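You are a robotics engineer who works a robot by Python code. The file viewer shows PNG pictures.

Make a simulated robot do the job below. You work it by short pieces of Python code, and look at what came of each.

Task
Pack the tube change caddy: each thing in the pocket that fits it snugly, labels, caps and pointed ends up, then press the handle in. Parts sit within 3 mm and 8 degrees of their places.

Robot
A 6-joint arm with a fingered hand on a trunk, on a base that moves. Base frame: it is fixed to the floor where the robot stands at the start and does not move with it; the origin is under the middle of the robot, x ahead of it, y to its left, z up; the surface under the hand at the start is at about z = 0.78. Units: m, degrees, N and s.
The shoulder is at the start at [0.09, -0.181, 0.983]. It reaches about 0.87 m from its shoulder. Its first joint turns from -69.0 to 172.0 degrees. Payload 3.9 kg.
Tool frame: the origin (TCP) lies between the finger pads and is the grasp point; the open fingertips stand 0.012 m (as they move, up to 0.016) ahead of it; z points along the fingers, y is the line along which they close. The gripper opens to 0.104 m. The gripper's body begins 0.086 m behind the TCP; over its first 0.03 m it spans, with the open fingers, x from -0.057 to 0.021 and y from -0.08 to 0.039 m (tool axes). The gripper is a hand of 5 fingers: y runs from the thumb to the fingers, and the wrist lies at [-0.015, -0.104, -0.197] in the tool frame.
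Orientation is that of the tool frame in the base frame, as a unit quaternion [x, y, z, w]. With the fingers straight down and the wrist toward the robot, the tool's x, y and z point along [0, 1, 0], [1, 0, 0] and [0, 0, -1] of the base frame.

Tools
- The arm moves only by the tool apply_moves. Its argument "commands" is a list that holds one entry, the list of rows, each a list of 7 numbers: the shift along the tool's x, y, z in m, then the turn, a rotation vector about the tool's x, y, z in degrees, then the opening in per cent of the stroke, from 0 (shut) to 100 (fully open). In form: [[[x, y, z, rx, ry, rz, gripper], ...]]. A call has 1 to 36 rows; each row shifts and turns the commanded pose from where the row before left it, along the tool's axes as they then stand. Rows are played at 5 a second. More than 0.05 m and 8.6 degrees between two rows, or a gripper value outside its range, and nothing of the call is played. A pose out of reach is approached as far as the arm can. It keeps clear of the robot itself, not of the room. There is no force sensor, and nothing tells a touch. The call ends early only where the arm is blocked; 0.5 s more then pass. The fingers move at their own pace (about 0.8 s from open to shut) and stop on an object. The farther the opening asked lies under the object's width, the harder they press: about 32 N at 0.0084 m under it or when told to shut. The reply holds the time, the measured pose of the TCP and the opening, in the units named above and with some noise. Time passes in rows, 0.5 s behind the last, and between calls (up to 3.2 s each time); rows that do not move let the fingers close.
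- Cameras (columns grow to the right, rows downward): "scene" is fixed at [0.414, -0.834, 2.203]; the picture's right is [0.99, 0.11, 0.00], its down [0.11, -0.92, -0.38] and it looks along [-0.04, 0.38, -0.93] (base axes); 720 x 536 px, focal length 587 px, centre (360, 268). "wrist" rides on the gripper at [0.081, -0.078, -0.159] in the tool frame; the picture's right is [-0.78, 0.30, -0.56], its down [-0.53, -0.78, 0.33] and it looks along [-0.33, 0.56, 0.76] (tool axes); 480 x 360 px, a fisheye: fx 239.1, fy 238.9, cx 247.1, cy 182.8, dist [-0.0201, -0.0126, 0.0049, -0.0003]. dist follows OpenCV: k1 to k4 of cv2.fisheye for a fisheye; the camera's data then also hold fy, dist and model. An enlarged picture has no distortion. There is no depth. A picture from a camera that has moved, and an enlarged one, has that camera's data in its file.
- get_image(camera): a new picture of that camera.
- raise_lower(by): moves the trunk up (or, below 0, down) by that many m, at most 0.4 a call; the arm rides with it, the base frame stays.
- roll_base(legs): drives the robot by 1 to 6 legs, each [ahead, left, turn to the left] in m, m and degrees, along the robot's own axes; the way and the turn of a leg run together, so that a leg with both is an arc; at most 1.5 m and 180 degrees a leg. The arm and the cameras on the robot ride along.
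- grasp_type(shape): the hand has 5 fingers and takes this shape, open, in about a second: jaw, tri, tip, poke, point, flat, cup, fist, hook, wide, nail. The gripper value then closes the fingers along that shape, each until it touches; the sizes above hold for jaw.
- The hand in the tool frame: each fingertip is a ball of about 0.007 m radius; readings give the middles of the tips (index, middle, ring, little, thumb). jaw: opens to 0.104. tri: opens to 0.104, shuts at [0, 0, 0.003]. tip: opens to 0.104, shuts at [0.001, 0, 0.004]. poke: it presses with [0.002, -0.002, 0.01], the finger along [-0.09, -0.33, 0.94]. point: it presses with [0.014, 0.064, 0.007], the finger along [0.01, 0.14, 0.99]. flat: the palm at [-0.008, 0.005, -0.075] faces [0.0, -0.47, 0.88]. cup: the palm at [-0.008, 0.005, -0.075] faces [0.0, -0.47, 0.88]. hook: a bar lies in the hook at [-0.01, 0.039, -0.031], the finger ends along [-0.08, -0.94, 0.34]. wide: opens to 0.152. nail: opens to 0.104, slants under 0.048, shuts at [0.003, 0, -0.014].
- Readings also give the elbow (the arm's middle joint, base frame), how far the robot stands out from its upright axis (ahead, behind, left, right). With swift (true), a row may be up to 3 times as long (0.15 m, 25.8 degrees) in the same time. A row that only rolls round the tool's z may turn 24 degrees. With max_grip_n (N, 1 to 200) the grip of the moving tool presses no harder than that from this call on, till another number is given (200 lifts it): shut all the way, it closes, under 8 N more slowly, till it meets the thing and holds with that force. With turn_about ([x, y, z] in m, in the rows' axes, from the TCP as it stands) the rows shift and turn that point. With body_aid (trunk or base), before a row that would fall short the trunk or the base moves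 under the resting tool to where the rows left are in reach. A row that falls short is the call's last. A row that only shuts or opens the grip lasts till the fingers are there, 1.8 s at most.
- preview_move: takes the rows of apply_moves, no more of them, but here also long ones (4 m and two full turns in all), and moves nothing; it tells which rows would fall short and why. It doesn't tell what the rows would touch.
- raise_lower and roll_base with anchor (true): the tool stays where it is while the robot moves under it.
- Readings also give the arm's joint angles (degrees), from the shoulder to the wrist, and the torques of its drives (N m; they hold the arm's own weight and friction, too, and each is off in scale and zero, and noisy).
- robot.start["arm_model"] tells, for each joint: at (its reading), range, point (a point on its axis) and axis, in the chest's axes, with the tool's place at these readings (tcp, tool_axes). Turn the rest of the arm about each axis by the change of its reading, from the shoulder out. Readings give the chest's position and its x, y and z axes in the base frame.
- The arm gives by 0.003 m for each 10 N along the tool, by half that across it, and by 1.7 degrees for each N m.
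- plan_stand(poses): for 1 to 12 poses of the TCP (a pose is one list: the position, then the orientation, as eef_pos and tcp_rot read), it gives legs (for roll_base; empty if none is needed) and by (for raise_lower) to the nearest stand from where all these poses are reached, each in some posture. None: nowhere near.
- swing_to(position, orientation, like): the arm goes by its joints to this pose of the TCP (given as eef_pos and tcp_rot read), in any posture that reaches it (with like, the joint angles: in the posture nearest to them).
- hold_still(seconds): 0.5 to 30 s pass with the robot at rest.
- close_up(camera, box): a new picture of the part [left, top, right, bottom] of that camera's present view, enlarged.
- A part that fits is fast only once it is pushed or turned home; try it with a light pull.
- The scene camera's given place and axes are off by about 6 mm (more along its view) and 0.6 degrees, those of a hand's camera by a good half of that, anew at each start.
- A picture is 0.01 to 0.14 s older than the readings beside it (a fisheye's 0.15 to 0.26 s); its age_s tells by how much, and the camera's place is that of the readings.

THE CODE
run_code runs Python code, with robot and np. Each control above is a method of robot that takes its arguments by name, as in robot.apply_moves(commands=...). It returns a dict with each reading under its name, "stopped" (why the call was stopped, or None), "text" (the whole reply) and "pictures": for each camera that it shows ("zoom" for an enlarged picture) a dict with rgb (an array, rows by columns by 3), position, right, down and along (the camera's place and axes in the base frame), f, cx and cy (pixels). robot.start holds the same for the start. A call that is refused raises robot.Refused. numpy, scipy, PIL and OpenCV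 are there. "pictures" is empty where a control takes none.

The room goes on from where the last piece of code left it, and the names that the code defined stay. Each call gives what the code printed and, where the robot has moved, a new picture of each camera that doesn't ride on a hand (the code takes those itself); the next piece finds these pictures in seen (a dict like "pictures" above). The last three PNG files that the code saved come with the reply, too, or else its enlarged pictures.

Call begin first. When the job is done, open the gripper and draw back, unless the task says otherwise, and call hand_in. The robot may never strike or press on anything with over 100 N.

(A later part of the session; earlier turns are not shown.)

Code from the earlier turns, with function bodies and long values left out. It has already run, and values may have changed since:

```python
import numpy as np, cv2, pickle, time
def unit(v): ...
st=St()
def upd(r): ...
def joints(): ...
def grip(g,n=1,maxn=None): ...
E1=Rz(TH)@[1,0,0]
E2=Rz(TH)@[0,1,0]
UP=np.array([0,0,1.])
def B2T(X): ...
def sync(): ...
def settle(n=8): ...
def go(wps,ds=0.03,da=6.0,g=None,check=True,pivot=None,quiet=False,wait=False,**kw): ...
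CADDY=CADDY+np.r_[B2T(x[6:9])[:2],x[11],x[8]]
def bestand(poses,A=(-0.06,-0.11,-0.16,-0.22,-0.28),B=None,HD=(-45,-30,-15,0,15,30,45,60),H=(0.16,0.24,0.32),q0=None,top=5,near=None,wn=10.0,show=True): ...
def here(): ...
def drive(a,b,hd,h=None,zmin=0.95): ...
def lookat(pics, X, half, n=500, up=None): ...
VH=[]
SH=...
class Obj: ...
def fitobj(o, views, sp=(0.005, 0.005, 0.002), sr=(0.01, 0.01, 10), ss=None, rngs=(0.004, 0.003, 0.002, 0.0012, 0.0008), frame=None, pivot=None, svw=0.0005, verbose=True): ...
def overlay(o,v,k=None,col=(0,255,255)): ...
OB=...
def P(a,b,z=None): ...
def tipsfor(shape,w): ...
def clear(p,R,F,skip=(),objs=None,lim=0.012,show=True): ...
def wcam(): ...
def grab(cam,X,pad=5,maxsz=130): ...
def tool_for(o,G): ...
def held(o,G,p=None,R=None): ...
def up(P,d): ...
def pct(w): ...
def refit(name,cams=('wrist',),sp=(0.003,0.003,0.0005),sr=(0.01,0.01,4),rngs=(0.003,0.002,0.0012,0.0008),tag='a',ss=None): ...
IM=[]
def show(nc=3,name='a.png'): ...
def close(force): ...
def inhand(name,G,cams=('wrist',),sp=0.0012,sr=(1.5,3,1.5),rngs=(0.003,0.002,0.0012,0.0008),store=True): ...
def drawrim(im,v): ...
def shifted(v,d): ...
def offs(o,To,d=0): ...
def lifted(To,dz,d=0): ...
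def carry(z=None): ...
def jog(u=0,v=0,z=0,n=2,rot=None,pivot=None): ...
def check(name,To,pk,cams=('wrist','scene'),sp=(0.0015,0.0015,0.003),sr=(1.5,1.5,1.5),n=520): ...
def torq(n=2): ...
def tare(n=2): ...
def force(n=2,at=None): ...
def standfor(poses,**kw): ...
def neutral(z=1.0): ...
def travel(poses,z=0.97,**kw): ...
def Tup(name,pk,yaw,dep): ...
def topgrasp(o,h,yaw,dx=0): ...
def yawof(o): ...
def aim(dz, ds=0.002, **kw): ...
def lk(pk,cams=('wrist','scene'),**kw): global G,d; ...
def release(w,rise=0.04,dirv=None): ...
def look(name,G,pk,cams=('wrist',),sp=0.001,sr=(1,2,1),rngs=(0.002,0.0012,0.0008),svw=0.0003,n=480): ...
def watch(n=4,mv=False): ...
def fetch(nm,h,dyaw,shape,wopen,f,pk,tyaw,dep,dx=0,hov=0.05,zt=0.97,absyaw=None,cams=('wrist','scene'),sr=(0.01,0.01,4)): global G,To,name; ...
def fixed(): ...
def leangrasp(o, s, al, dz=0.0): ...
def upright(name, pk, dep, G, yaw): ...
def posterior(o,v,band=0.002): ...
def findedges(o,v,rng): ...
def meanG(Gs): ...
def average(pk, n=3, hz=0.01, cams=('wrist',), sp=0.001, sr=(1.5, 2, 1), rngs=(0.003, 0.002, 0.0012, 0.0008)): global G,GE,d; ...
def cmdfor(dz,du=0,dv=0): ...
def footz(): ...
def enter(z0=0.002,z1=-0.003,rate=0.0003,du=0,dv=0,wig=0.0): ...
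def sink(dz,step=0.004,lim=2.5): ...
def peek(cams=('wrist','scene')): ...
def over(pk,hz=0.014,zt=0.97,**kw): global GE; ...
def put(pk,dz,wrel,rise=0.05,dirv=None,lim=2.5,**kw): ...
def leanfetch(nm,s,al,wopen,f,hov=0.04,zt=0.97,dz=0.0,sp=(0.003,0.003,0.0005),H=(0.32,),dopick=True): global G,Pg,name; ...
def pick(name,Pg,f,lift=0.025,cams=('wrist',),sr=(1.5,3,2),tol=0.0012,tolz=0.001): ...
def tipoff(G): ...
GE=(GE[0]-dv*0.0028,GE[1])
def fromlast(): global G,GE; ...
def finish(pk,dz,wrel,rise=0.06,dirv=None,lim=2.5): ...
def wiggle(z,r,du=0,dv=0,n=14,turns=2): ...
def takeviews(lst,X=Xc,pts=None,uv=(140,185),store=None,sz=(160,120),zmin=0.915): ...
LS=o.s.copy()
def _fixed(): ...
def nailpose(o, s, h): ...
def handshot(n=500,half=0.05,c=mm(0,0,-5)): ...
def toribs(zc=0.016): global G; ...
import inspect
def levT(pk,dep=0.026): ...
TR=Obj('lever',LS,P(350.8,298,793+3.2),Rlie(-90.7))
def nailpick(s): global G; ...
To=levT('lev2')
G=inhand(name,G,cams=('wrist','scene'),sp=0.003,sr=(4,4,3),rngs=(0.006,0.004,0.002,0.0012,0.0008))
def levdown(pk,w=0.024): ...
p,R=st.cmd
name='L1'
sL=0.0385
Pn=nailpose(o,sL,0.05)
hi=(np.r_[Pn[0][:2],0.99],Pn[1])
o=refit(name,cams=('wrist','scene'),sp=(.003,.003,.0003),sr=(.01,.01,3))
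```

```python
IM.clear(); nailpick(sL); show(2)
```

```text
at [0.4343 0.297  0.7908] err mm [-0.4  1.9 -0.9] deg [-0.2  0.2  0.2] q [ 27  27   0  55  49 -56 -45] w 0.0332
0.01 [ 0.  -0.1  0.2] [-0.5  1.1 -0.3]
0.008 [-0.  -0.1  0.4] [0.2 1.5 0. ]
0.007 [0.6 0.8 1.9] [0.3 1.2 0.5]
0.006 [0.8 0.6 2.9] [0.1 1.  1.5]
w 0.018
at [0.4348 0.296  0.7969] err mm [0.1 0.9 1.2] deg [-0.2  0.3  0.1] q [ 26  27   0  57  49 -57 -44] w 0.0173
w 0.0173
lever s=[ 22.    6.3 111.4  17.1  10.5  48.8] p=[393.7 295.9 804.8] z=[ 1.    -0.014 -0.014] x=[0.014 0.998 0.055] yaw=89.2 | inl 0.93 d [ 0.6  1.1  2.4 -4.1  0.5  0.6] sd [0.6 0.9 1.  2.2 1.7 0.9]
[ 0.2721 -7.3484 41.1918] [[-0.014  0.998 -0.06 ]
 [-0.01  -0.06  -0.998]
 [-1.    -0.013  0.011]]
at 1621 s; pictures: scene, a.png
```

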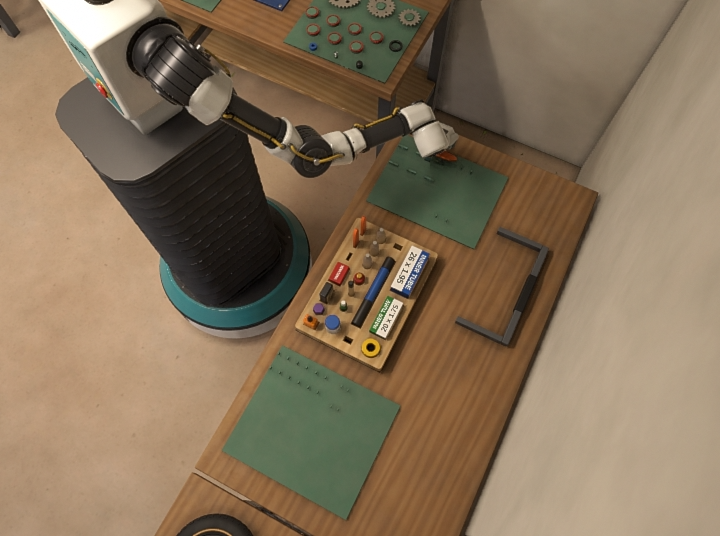

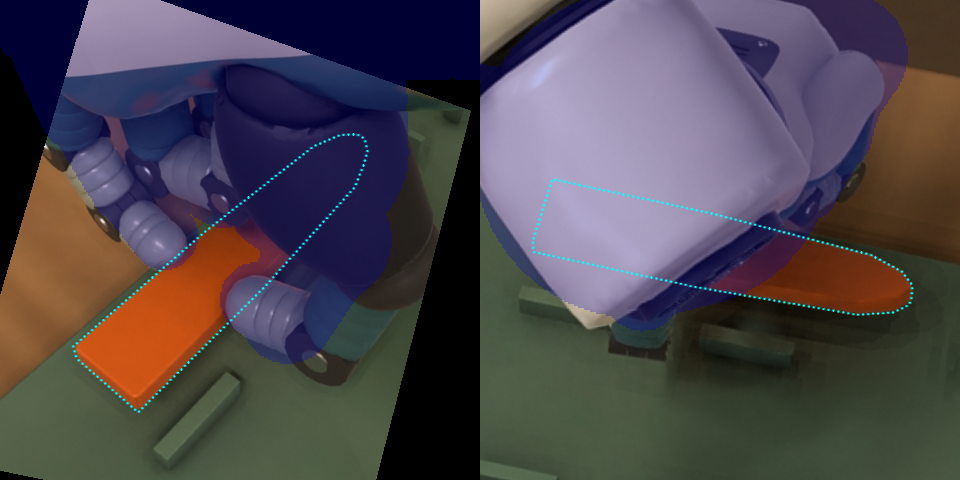

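```python
IM.clear(); toribs(zc=0.02); show(2)
```

```text
at [0.35   0.2555 0.8104] err mm [-1.1 -1.3  1.4] deg [0.1 0.1 0.1] q [ 12   5   0  77 -31 -76  74] w 0.0182
0.0182
lever s=[ 22.    6.3 111.4  17.1  10.5  48.8] p=[349.6 296.  818.3] z=[-0.009 -1.    -0.012] x=[ 0.998 -0.01   0.055] yaw=-0.6 | inl 0.92 d [-0.6 -0.1 -0.   0.2 -0.  -0.8] sd [0.5 0.5 0.6 2.1 0.7 0.3]
at [0.3494 0.2572 0.7923] err mm [-1.7 -0.3 -0.7] deg [0.1 0.1 0.1] q [ 13   4   0  73 -31 -74  75] w 0.0182
0.002 [ 0.3  0.  -0.4]
0.0005 [ 0.1 -0.  -0.1]
-0.001 [ 0.7  0.2 -0.3]
at [0.3509 0.2572 0.8316] err mm [-0.2 -0.2 -1.4] deg [0.1 0.1 0.1] q [ 13   5   0  81 -30 -80  71] w 0.035
lever s=[ 22.    6.3 111.4  17.1  10.5  48.8] p=[351.4 298.6 795.8] z=[-0.021 -1.    -0.002] x=[ 1.    -0.021  0.002] yaw=-1.2 | inl 0.58 d [ 0.2  0.6 -0.5  0.1 -0.1 -0.5] sd [0.4 0.4 0.6 0.4 0.5 0.2]
at 1641 s; pictures: scene, a.png
```

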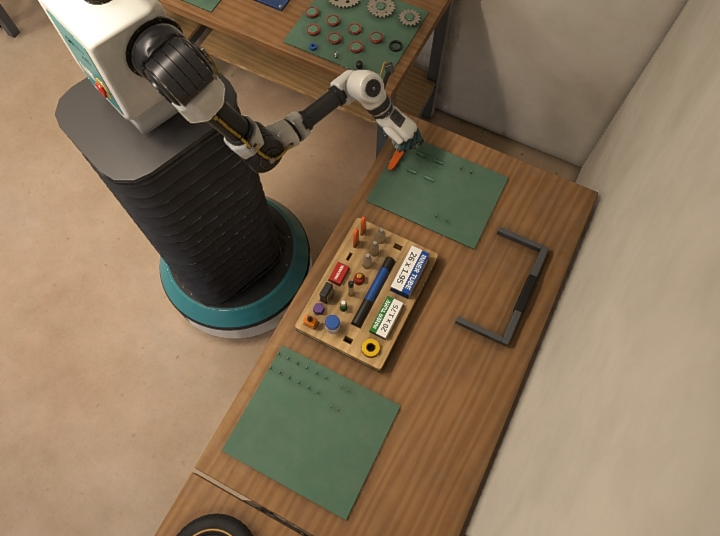

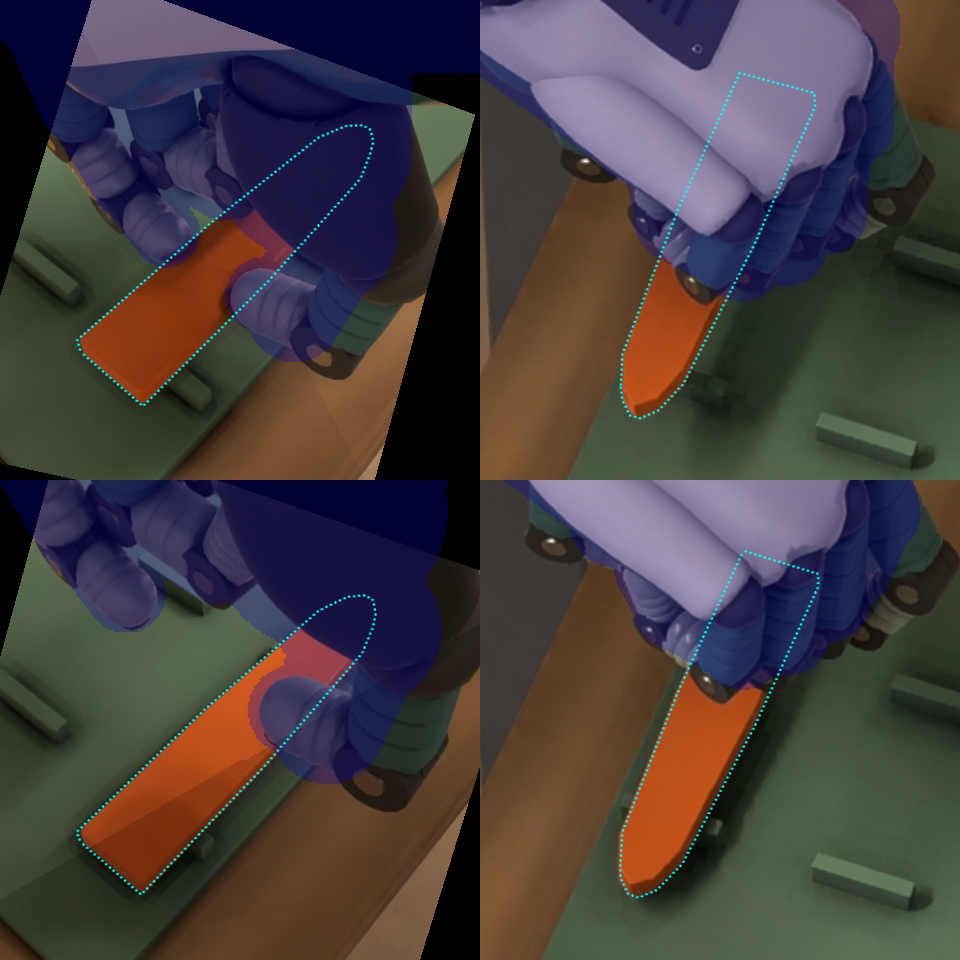

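```python
IM.clear()
OB[name].p[2]=0.7965
go(up(st.cmd,0.06),wait=True)
leanfetch('L1',0.062,40,0.034,8,dopick=False)
Pg=tool_for(OB[name],G)
G=pick(name,Pg,8,lift=0.03,cams=('wrist','scene'),sr=(4,6,2))
print(G[0]*1000,G[1].round(3),st.last['gripper_width']); show(2)
```

```text
at [0.3515 0.2596 0.8909] err mm [ 0.4  2.1 -2.1] deg [0.1 0.1 0.1] q [ 15   6   0  89 -29 -89  66] w 0.035
  clear: [(3.2, 'matA', 'ix3')]
  clear: []
  clear: []
(-0.2, -0.15, 70.0, 0.32) 20.5 [ 10.  17.  97. -11. -62.  90.] [ 11.  12.  61. -30. -30. 108.]
base [-0.201 -0.148 69.1  ] trunk 0.316 tcp [0.3042 0.1574 0.9703]
at [0.3487 0.234  0.8374] err mm [-1.4 -0.6 -1.4] deg [0.1 0.2 0. ] q [  9  12   0  74 -22 -40  99] w 0.0353
lever s=[ 22.    6.3 111.4  17.1  10.5  48.8] p=[350.9 297.9 796.4] z=[-0.019 -1.    -0.002] x=[ 1.    -0.019  0.002] yaw=-1.1 | inl 0.79 d [-0.4 -0.7 -0.1  0.   0.   0.1] sd [0.4 0.5 0.5 0.  0.  0.2]
at [0.3501 0.2344 0.7986] err mm [ 0.5  0.5 -0.1] deg [ 0.1  0.2 -0.1] q [ 11  11   0  64 -28 -32 105] w 0.0353
  closed w 0.0174 tips [[0.0005, 0.0151, 0.0034], [-0.0083, -0.0022, -0.0574], [0.0007, -0.0155, 0.0035]]
lever s=[ 22.    6.3 111.4  17.1  10.5  48.8] p=[350.3 297.3 823.3] z=[ 0.001 -1.     0.02 ] x=[ 1.     0.    -0.019] yaw=0.0 | inl 0.95 d [-0.3  0.8  0.4  1.6 -1.3 -0.1] sd [0.6 0.4 0.8 1.2 0.8 0.9]
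[-0.3097  2.7912 63.5209] [[ 0.007  1.     0.024]
 [ 0.661  0.013 -0.75 ]
 [-0.75   0.021 -0.661]] 0.0174
at 1662 s; pictures: scene, a.png
```

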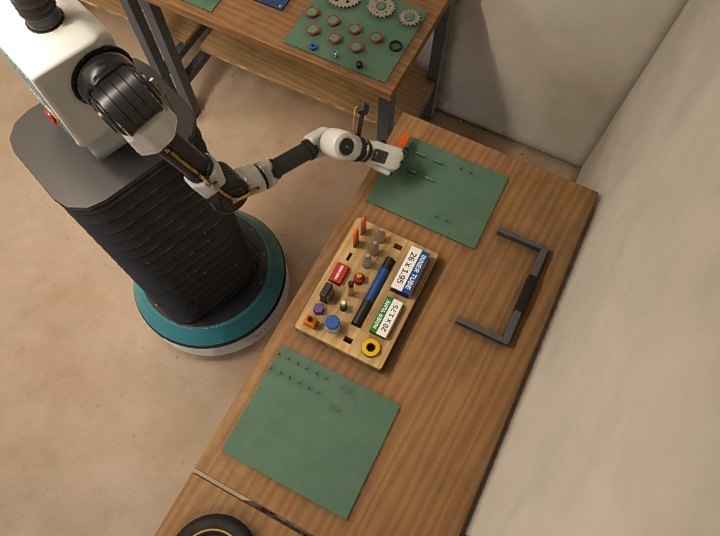

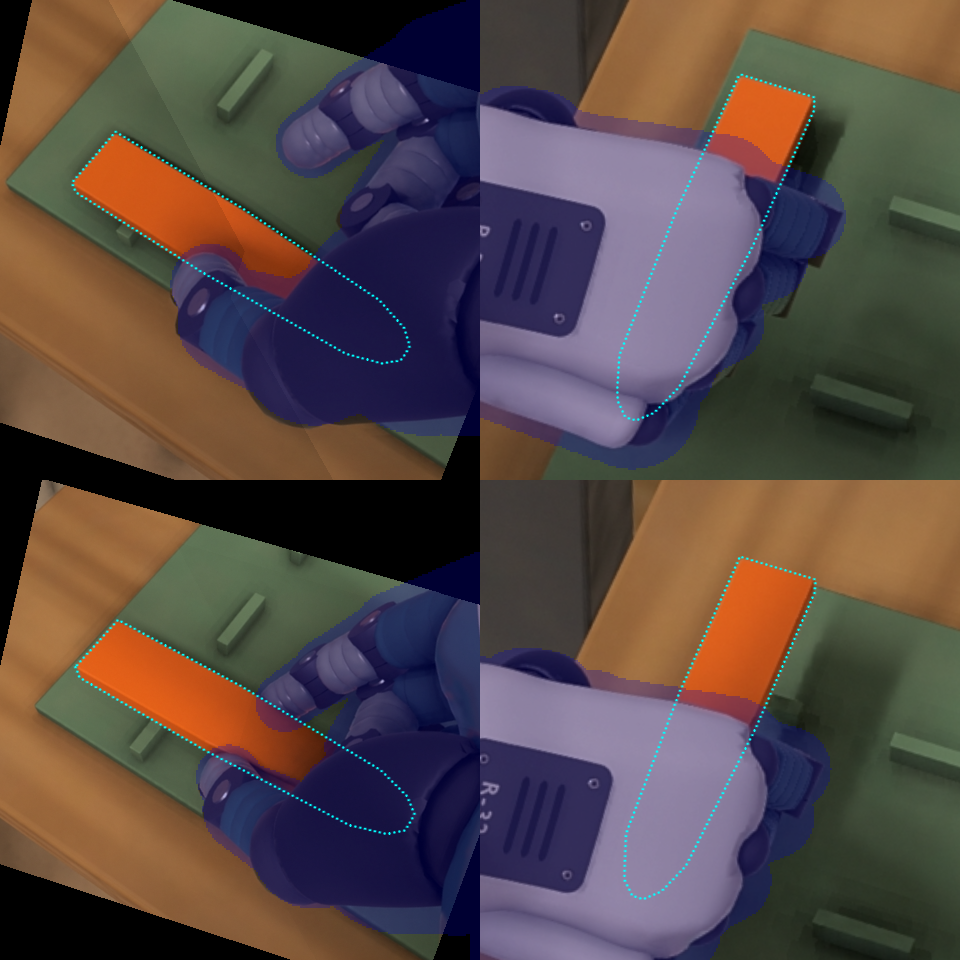

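```python
IM.clear()
To=levT('lev3'); p,R=st.cmd
go((np.r_[p[:2],1.0],R),ds=0.02,wait=True)
over('lev3',hz=0.04,zt=1.0,A=(-0.25,-0.3),H=(0.32,))
print(here(),joints().round(1),st.last['gripper_width'])
G=inhand(name,G,cams=('wrist','scene'),sp=0.002,sr=(2,4,2),rngs=(0.006,0.004,0.002,0.0012,0.0008)); print(G[0]*1000,G[1].round(3))
for dz in (0.04,0.02,0):
    clear(*up(tool_for(To,G),dz),tipsfor('tip',0.017),skip=[name],lim=0.02)
assert OB[name].inl>0.7
average('lev3',4,cams=('wrist','scene')); print(G[0]*1000,G[1].round(3),st.last['gripper_width'])
show(2)
```

```text
at [0.3488 0.234  0.9992] err mm [-0.7  0.9 -0.8] deg [0.1 0.3 0. ] q [ 12  17   0 102 -10 -69  88] w 0.0174
(-0.3, -0.09, 30.0, 0.32) 27.9 [ 12.  26. 104.  38. -56. -71.] [ 11.  19.  82.  45. -38. -91.]
base [-0.298 -0.087 30.3  ] trunk 0.316 tcp [ 0.3694 -0.142   0.9983]
at [ 0.369  -0.1077  0.9228] err mm [ 0.9 -2.2 -0.7] deg [-0.  -0.2  0.1] q [  9  23   0  97  38 -47 -78] w 0.0172
(np.float64(-0.29783764229049575), np.float64(-0.08690764543375167), 30.3, 0.316) [  9.   23.1   0.   96.6  38.5 -47.3 -78.1] 0.0172
lever s=[ 22.    6.3 111.4  17.1  10.5  48.8] p=[ 369.1 -107.6  858.7] z=[ 0.007 -0.004  1.   ] x=[-0.008  1.     0.004] yaw=90.5 | inl 0.84 d [ 1.7 -0.3 -0.9 -1.1  0.6 -0.7] sd [0.5 0.5 0.6 0.5 0.1 0.4]
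[ 0.0085  0.9684 64.2143] [[ 0.02   1.     0.005]
 [ 0.653 -0.009 -0.757]
 [-0.757  0.018 -0.653]]
  clear: [(4.3, 'L2', 'ix2')]
  clear: [(1.2, 'L2', 'ix2')]
  clear: [(0.8, 'L2', 'ix2')]
  rim wrist [-0.6  0. ] 17
  rim scene [-0.4 -0.6] 42
lever s=[ 22.    6.3 111.4  17.1  10.5  48.8] p=[ 372.7 -103.5  825.2] z=[-0.003 -0.008  1.   ] x=[0.006 1.    0.008] yaw=89.7 | inl 0.95 d [ 1.  -0.6  0.8 -0.3 -0.1  0.1] sd [0.3 0.3 0.4 0.6 0.2 0.5]
  off u,v,z: foot [ 2.4  1.8 10.3] head [ 2.1  0.9 10.3] turn [ 0.4 -0.2  0.5]
  rim wrist [-0. -0.] 27
  rim scene [-0.4 -0.6] 45
lever s=[ 22.    6.3 111.4  17.1  10.5  48.8] p=[ 370.7 -105.6  825. ] z=[0.    0.004 1.   ] x=[ 0.017  1.    -0.004] yaw=89.0 | inl 0.96 d [-1.7  0.5  0.8  0.1 -0.1  0.2] sd [0.3 0.3 0.4 0.6 0.2 0.5]
  off u,v,z: foot [-0.1 -0.4 10.1] head [-0.1  0.1 10.1] turn [-0.2  0.  -0.1]
  rim wrist [-1.1  0.6] 18
  rim scene [-0.4 -0.5] 47
lever s=[ 22.    6.3 111.4  17.1  10.5  48.8] p=[ 370.5 -105.3  824.3] z=[0.003 0.005 1.   ] x=[ 0.012  1.    -0.005] yaw=89.3 | inl 0.84 d [ 0.8  1.2 -0.8 -0.   0.1 -0.2] sd [0.3 0.3 0.4 0.6 0.2 0.5]
  off u,v,z: foot [ 0.7 -0.6  9.4] head [ 1.1 -0.1  9.4] turn [-0.3  0.2  0.2]
  rim wrist [-0.9 -0.2] 30
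  rim scene [-0.4 -0.6] 42
lever s=[ 22.    6.3 111.4  17.1  10.5  48.8] p=[ 370.3 -106.   825.7] z=[0.003 0.006 1.   ] x=[ 0.018  1.    -0.006] yaw=89.0 | inl 0.89 d [ 0.1 -1.1 -0.1  0.2  0.1  0.1] sd [0.3 0.3 0.4 0.6 0.2 0.4]
  off u,v,z: foot [ 0.3 -0.5 10.8] head [ 0.6  0.2 10.8] turn [-0.3  0.2 -0.1]
  spread mm [0.4 0.4 0.6] G [ 0.3  1.4 65.1] GE [-1.1  3.6 65.1]
[ 0.2583  1.3905 65.1139] [[ 0.016  1.     0.001]
 [ 0.654 -0.01  -0.757]
 [-0.757  0.013 -0.654]] 0.0172
at 1684 s; pictures: scene, a.png
```

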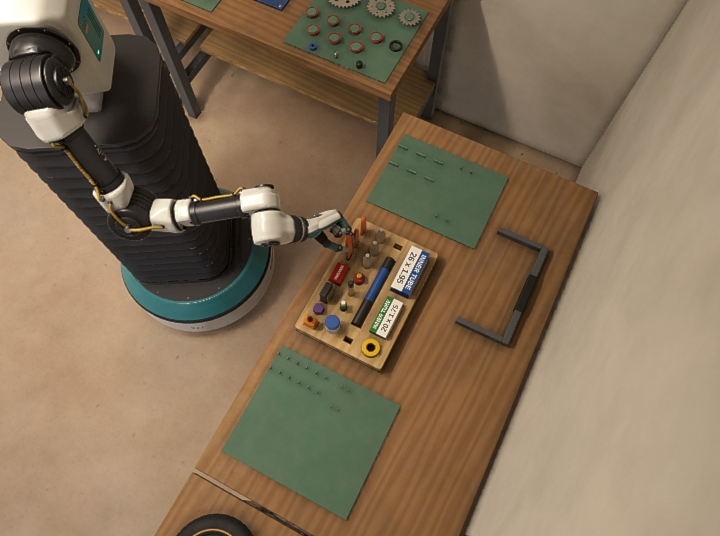

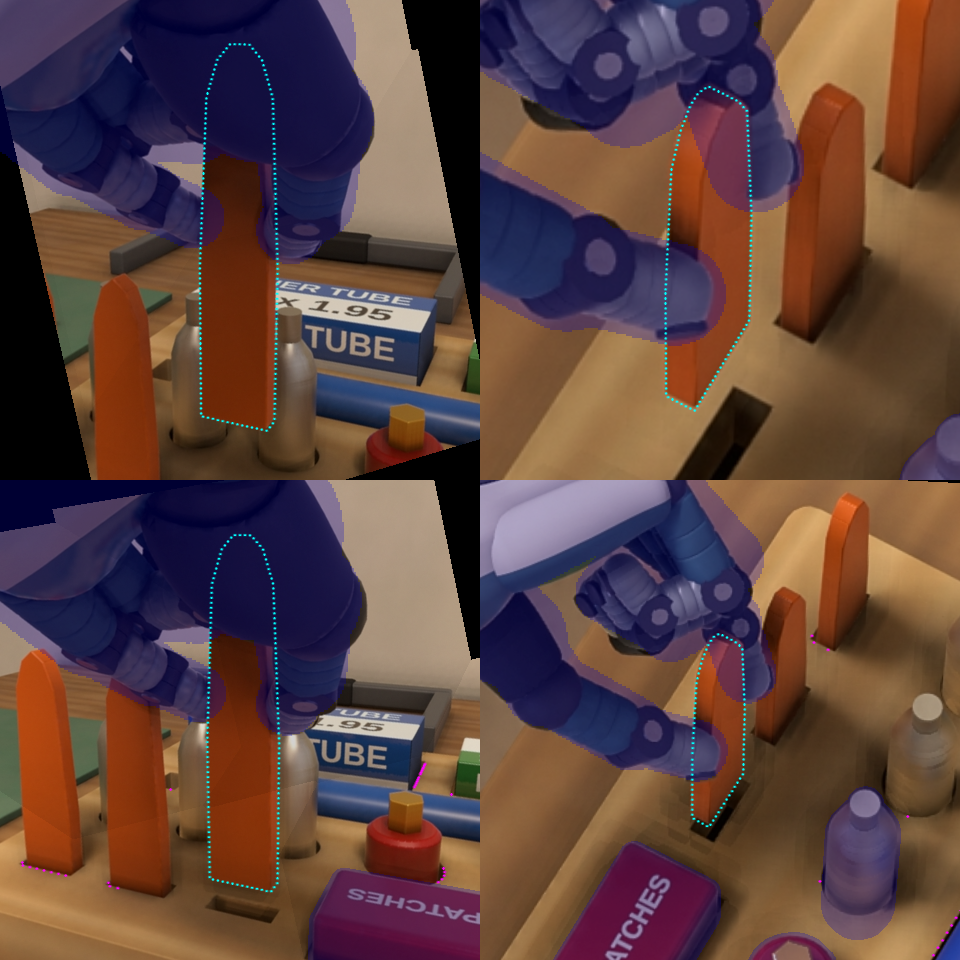

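```python
IM.clear()
r=enter(0.003,-0.004); print(r); peek()
if np.abs(r).max()<0.8: levdown('lev3',0.025)
show(2)
```

```text
entered to -4.0 (measured -4.4) F [ 0.  -0.1 -0. ]
[ 0.  -0.1 -0. ]
   foot -8.0 (measured -7.1) F [ 0.4  0.2 -0.2]
   foot -12.0 (measured -13.4) F [ 0.2 -0.  -0.1]
   foot -16.0 (measured -17.5) F [ 0.6  0.  -0.2]
   foot -20.0 (measured -22.4) F [ 0.3 -0.2  0.1]
   foot -24.0 (measured -24.6) F [ 0.2 -0.3  0. ]
-0.0255 [ 0.4 -0.2 -0.1] -26.073966210250376
-0.027 [ 0.4 -0.3  1.4] -27.87415690824635
0.0265 [ 0.2 -0.2  0.2]
at [ 0.3173 -0.1065  0.8855] err mm [ 1.  -1.  -0.1] deg [-0.2 -0.2  0.4] q [  0  18   0 101  31 -42 -77] w 0.0265
  rim wrist [ 0.5 -0.5] 15
  rim scene [-0.3 -0.2] 12
lever s=[ 22.    6.3 111.4  17.1  10.5  48.8] p=[ 372.1 -104.8  788.1] z=[-0.    -0.006  1.   ] x=[0.015 1.    0.006] yaw=89.1 | inl 0.91 d [ 1.2  0.1 -0.9  0.3 -0.  -0. ] sd [0.3 0.3 1.2 0.3 0.3 0.7]
  off u,v,z: foot [ 1.2  0.5 -0.9] head [ 1.2 -0.2 -0.9] turn [ 0.3  0.  -0. ]
at 1712 s; pictures: scene, a.png
```

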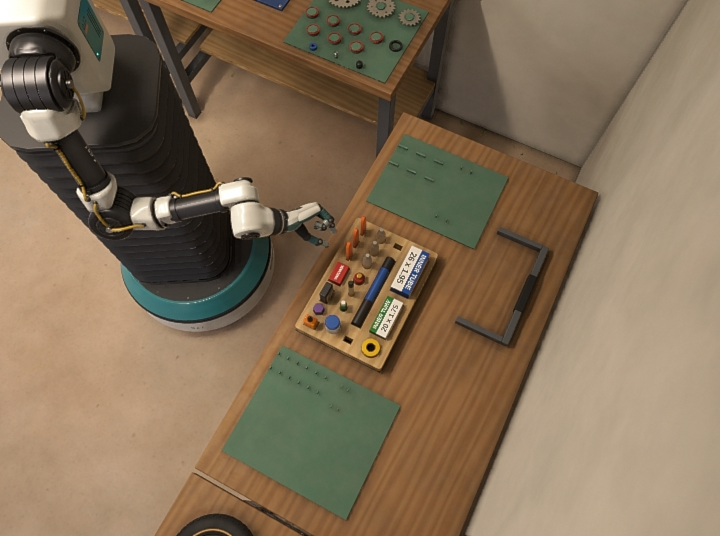

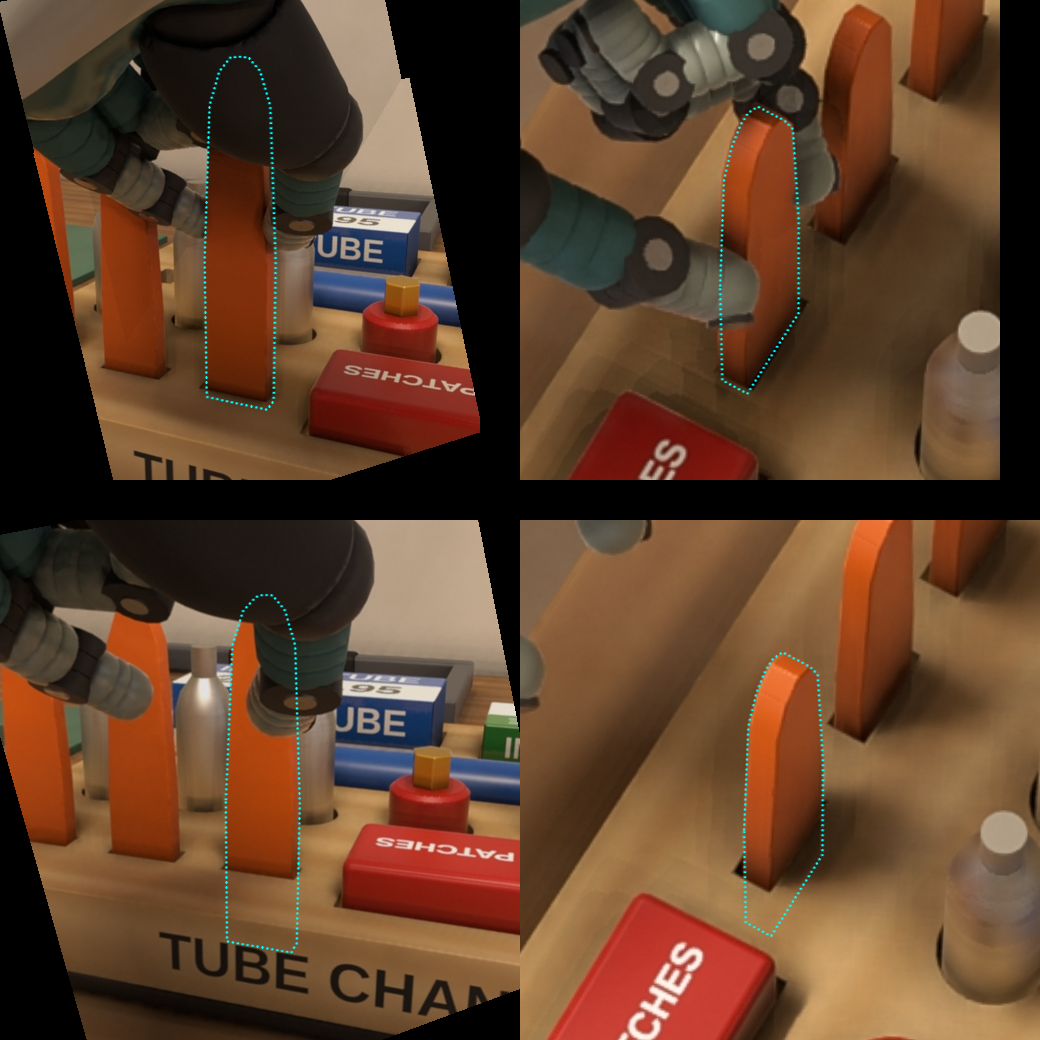

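```python
IM.clear()
p,R=st.cmd; go([(p+UP*0.03-E1*0.02,R),(np.r_[(p-E1*0.02)[:2],1.0],R)],wait=True)
print(type(VH),len(VH),[ (type(v), list(v.keys()) if isinstance(v,dict) else None) for v in VH][:2])
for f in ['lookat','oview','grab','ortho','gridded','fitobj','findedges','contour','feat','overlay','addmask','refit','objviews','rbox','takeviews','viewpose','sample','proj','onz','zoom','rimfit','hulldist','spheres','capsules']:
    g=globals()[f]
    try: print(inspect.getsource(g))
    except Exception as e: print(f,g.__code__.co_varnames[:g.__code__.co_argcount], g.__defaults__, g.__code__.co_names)
print([k for k in dir(Obj) if not k.startswith('__')], SH.keys())
```

```text
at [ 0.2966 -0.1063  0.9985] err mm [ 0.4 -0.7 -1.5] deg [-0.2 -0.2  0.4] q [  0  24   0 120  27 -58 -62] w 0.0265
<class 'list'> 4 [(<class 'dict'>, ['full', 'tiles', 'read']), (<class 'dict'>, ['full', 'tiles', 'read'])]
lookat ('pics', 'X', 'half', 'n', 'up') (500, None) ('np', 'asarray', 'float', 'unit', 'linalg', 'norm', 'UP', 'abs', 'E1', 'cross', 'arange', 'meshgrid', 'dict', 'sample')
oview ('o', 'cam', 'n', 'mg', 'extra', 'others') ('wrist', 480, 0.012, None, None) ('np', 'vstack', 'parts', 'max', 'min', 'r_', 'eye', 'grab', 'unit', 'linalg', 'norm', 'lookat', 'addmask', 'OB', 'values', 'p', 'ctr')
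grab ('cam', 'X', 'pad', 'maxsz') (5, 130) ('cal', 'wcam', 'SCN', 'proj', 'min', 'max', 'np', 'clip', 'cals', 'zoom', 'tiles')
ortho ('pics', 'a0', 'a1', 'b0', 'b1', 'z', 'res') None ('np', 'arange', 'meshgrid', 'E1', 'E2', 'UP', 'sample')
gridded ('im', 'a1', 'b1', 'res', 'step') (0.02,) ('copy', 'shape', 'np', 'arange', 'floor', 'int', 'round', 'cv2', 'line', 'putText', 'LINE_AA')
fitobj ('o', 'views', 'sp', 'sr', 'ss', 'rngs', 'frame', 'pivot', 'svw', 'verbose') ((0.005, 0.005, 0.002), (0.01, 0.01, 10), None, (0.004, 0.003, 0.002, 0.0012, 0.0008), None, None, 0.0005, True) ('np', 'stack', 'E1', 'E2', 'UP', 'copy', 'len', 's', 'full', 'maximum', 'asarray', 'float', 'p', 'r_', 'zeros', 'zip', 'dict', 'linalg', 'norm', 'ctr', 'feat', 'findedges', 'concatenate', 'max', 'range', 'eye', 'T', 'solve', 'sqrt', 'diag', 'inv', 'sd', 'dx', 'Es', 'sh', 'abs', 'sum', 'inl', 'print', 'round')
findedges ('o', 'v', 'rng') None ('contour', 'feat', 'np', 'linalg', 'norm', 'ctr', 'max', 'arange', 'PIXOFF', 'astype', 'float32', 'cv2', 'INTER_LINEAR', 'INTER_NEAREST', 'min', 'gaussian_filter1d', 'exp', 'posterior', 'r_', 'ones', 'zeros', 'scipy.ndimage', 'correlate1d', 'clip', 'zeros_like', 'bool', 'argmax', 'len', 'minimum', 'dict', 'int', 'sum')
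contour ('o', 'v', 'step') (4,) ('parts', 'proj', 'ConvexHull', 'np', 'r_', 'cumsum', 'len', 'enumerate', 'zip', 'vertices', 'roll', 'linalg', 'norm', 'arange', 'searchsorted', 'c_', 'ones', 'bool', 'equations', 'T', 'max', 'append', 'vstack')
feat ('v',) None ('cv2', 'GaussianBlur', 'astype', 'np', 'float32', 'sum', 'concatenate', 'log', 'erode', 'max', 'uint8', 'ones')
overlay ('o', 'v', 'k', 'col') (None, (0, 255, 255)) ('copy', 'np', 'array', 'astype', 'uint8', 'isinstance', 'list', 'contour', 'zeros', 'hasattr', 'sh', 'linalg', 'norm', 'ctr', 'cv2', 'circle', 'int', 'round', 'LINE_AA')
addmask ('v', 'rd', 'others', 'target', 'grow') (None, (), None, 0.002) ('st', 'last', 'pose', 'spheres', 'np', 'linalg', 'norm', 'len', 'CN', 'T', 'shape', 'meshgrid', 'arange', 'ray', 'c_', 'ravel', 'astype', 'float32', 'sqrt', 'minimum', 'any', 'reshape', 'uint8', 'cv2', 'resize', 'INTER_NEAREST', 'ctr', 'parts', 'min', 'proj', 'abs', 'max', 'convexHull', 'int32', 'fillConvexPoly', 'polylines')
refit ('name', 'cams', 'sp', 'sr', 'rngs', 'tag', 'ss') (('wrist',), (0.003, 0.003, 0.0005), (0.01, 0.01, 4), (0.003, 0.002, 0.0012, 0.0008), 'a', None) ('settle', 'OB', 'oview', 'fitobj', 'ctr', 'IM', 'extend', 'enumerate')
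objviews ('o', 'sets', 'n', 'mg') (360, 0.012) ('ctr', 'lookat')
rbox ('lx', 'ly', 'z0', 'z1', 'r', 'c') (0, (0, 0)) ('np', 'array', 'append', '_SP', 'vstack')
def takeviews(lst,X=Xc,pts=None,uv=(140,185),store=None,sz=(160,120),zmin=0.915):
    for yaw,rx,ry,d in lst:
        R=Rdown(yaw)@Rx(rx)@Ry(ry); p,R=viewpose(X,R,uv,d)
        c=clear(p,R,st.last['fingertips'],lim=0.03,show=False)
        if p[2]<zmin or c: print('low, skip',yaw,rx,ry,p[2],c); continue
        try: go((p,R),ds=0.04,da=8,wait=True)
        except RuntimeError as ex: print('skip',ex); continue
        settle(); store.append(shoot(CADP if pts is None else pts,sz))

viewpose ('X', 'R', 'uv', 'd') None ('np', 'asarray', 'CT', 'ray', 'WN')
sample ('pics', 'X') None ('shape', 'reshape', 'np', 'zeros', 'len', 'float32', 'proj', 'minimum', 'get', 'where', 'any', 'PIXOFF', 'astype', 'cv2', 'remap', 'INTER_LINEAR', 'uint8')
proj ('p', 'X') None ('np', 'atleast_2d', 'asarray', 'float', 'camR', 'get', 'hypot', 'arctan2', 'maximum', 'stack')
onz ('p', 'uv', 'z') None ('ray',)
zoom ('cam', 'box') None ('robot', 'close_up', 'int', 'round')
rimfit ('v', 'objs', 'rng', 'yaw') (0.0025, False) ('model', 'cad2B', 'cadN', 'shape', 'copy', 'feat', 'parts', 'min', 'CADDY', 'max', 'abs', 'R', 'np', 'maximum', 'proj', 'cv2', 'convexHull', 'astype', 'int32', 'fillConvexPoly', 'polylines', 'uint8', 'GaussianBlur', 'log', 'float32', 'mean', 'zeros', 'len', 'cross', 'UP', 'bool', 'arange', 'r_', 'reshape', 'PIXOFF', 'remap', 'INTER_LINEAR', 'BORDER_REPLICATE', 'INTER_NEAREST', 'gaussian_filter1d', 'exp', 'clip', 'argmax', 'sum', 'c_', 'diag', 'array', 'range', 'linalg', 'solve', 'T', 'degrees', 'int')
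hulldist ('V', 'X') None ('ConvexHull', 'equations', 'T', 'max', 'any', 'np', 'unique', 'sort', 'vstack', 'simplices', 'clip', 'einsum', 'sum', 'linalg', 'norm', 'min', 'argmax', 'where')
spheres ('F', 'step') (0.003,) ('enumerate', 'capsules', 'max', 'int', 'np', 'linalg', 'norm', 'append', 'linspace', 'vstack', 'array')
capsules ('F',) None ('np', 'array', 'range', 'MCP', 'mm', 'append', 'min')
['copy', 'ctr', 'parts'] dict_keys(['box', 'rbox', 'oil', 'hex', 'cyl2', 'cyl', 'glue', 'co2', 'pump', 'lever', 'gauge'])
at 1715 s; pictures: scene
```

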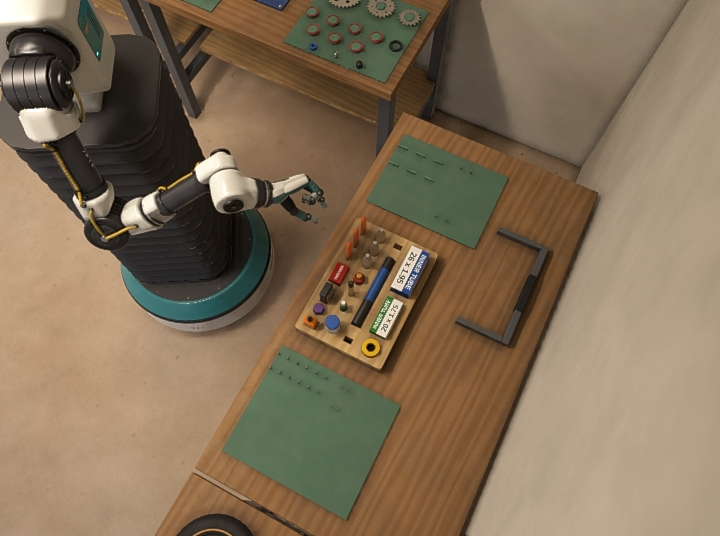

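```python
IM.clear()
HP=np.array([P(a,b,z) for a in (670,845) for b in (-150,180) for z in (780,810)])
Sh=grab('scene',HP)
print(type(Sh), len(Sh) if isinstance(Sh,list) else Sh.keys())
print(type(VH[0]['tiles']),len(VH[0]['tiles']))
print([type(x) for x in SH['lever'](LS)], [x.shape for x in SH['lever'](LS)], [x.shape for x in SH['box']([.1,.1,.1])])
Xh=P(760,15,792)
for v in VH: IM.append(lookat(v['tiles'],Xh,0.19,600)['rgb'])
IM.append(lookat(Sh,Xh,0.19,600)['rgb'])
show(3)
```

```text
<class 'list'> 4
<class 'list'> 6
[<class 'numpy.ndarray'>] [(20, 3)] [(8, 3)]
at 1715 s; pictures: a.png
```

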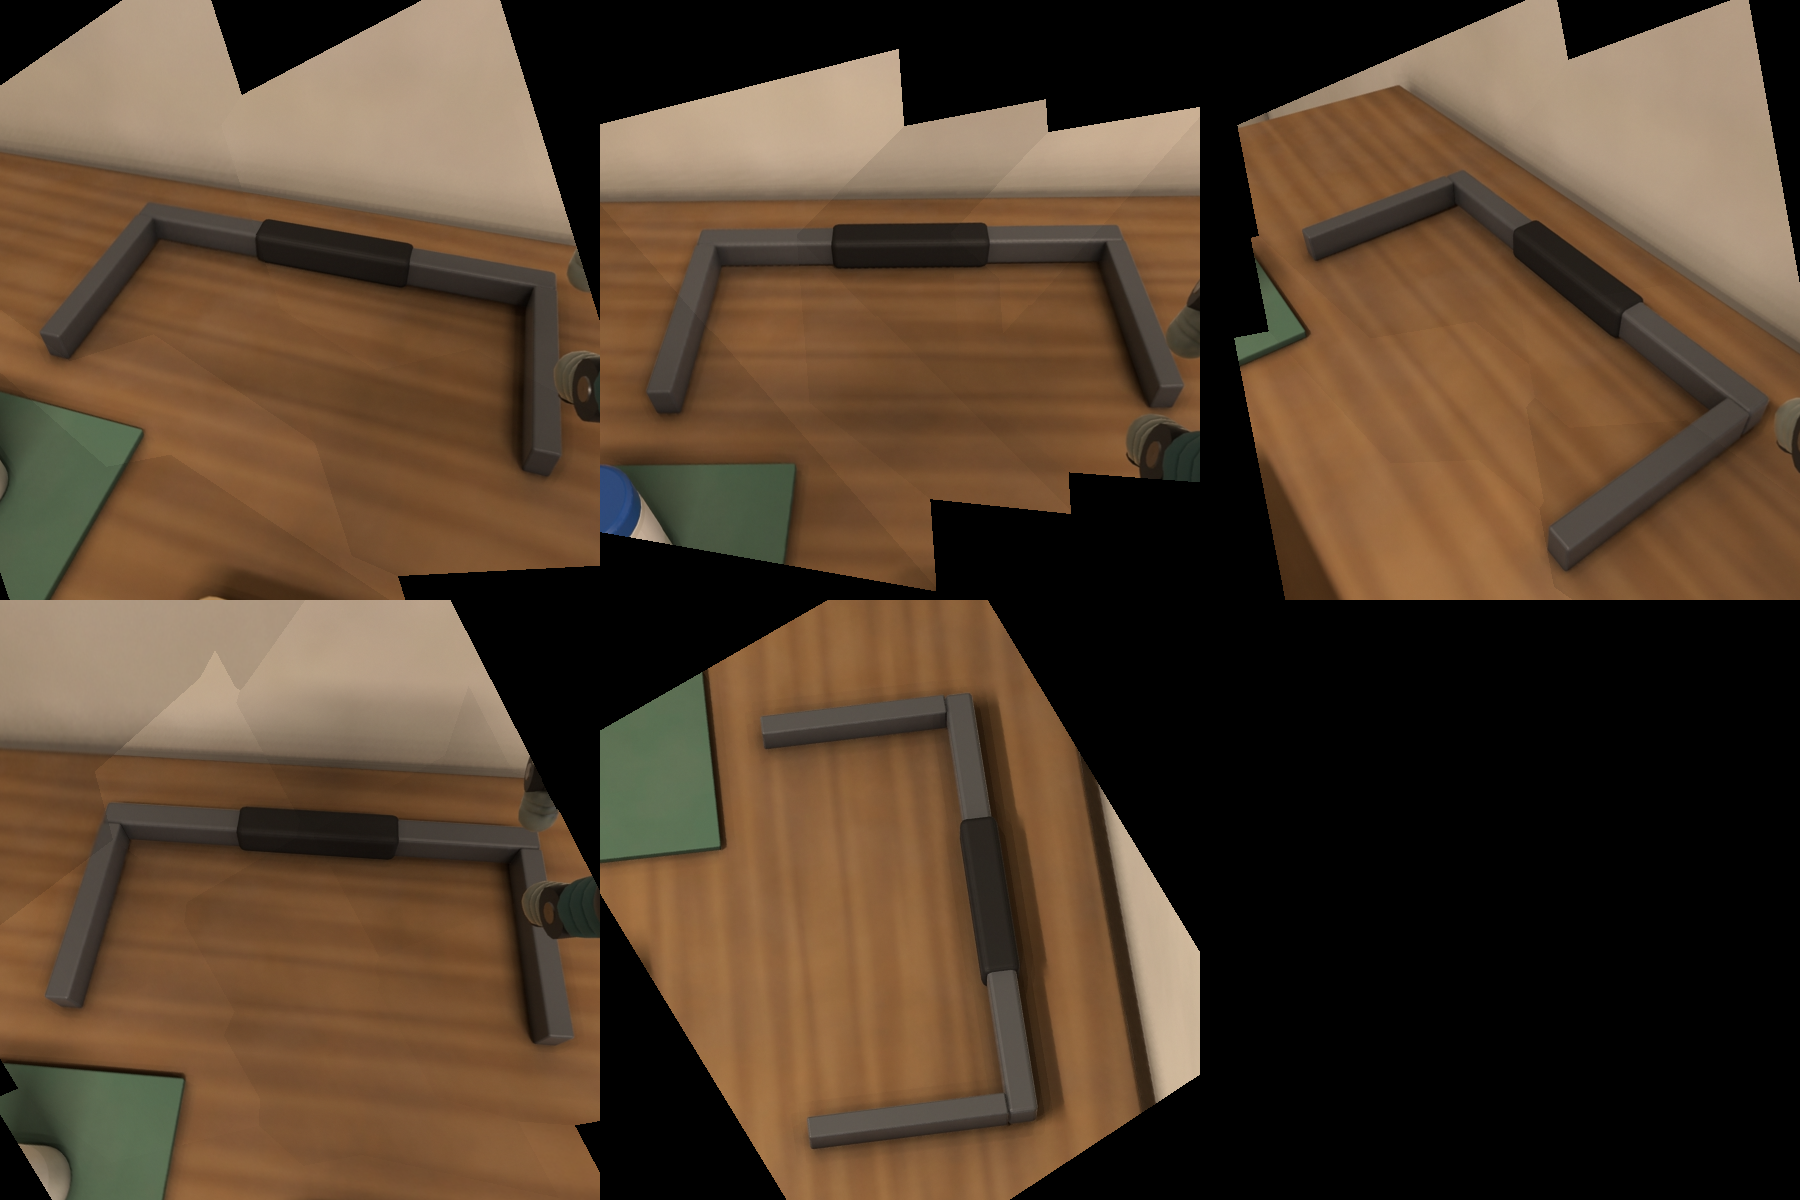

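```python
IM.clear()
def bx(lx,ly,z0,z1,cy=0,r=0.001):
    out=[]
    for sx in(-1,1):
        for sy in(-1,1):
            for z,sz in((z0,1),(z1,-1)):
                c=np.array([sx*(lx/2-r),cy+sy*(ly/2-r),z+sz*r])
                for d in ([sx,0,0],[0,sy,0],[0,0,-sz],[sx*.707,sy*.707,0],[sx*.707,0,-sz*.707],[0,sy*.707,-sz*.707]): out.append(c+r*np.array(d))
    return np.array(out)
def handle_sh(s):
    sp,lw,lt,H,bh,gl,gh,gt=s
    return [bx(lt,lw,0,H-bh/2,sp/2),bx(lt,lw,0,H-bh/2,-sp/2),bx(lt,sp+lw,H-bh,H),bx(gt,gl,H-bh/2-gh/2,H-bh/2+gh/2,r=0.003)]
SH['handle']=handle_sh
Rh=np.stack([UP,-E2,E1],1)
oh=Obj('handle',np.array([0.28,0.014,0.022,0.14,0.016,0.11,0.022,0.026]),P(687,15,794),Rh)
vs=[lookat(v['tiles'],Xh,0.19,900) for v in VH]+[lookat(Sh,Xh,0.19,900)]
oh2=fitobj(oh,vs,sp=(0.006,0.006,0.002),sr=(0.5,1,3),ss=(0.002,0.001,0.001,0.005,0.002,0.005,0.003,0.003),rngs=(0.008,0.005,0.003,0.002,0.0012,0.0008),svw=0.001)
IM.extend(cv2.resize(overlay(oh2,v,k),(600,600),interpolation=cv2.INTER_AREA) for k,v in enumerate(vs)); show(3)
```

```text
handle s=[280.4  14.4  19.9 139.7  17.3 108.1  23.9  22.7] p=[686.4   9.8 786. ] z=[ 1.    -0.011  0.018] x=[-0.018  0.005  1.   ] yaw=164.2 | inl 0.80 d [-0.6 -5.2 -8.  -0.3 -1.  -0.6] sd [0.2 0.2 0.3 0.  0.1 0. ]
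at 1715 s; pictures: a.png
```

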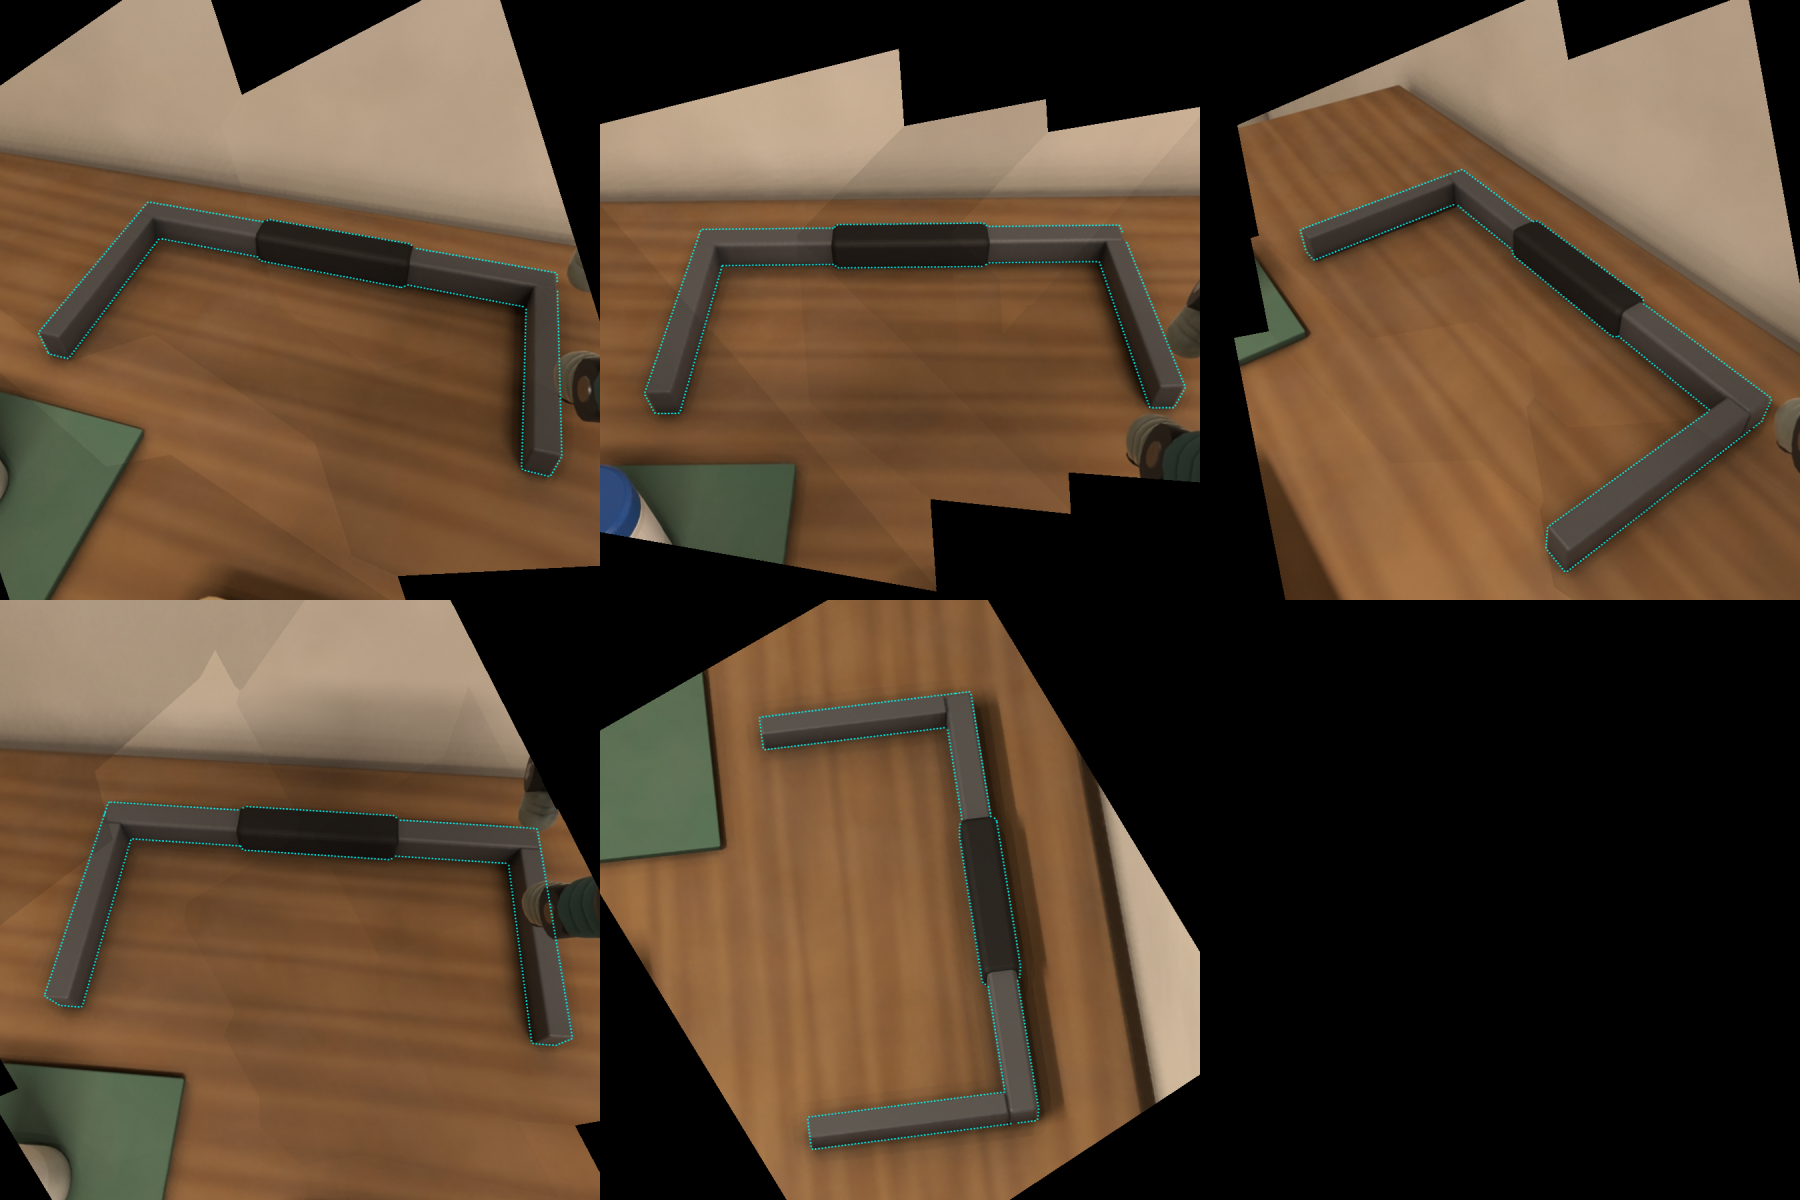

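```python
OB['handle']=oh2
am_=robot.start['arm_model']; print(am_)
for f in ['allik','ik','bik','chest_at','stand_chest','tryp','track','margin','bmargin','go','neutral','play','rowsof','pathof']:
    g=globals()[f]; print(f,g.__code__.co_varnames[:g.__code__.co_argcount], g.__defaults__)
for k,o in OB.items():
    V=np.vstack(o.parts()); print(k,(B2T(V.mean(0))*1000).round(0),round(V[:,2].max()*1000,1))
```

```text
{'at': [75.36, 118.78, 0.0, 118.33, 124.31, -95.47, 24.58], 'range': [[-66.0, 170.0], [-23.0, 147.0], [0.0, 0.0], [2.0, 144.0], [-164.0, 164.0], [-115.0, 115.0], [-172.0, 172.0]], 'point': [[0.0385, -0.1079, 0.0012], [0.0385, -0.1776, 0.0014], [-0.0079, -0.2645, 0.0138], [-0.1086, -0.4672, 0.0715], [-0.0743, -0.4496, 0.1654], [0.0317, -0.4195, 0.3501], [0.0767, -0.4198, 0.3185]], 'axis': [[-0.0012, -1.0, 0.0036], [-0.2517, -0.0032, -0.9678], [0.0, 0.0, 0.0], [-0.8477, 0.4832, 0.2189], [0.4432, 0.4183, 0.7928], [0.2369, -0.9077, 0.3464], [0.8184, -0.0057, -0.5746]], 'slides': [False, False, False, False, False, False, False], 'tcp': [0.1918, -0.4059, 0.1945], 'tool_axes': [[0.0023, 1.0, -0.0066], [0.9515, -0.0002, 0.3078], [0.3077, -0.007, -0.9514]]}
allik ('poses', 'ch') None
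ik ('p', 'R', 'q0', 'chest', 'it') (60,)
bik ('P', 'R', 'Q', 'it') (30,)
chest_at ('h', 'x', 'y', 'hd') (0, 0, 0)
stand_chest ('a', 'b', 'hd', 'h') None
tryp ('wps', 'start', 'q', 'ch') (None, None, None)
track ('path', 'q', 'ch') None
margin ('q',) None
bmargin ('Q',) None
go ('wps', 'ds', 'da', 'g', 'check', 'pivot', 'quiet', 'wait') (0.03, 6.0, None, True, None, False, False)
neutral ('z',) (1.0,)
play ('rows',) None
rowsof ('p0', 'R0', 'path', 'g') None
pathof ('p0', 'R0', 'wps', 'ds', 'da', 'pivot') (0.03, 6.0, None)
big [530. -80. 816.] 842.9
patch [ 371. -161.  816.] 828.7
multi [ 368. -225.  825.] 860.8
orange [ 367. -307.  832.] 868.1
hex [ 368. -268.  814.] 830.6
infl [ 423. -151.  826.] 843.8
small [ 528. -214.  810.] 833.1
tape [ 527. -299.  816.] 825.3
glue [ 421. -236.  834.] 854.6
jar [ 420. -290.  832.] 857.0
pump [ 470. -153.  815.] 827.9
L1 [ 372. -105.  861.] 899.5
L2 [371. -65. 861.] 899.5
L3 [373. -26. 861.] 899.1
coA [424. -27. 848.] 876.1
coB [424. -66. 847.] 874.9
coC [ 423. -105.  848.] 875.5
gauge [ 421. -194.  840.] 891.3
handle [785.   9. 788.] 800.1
at 1715 s; pictures: none, as the robot has not moved
```

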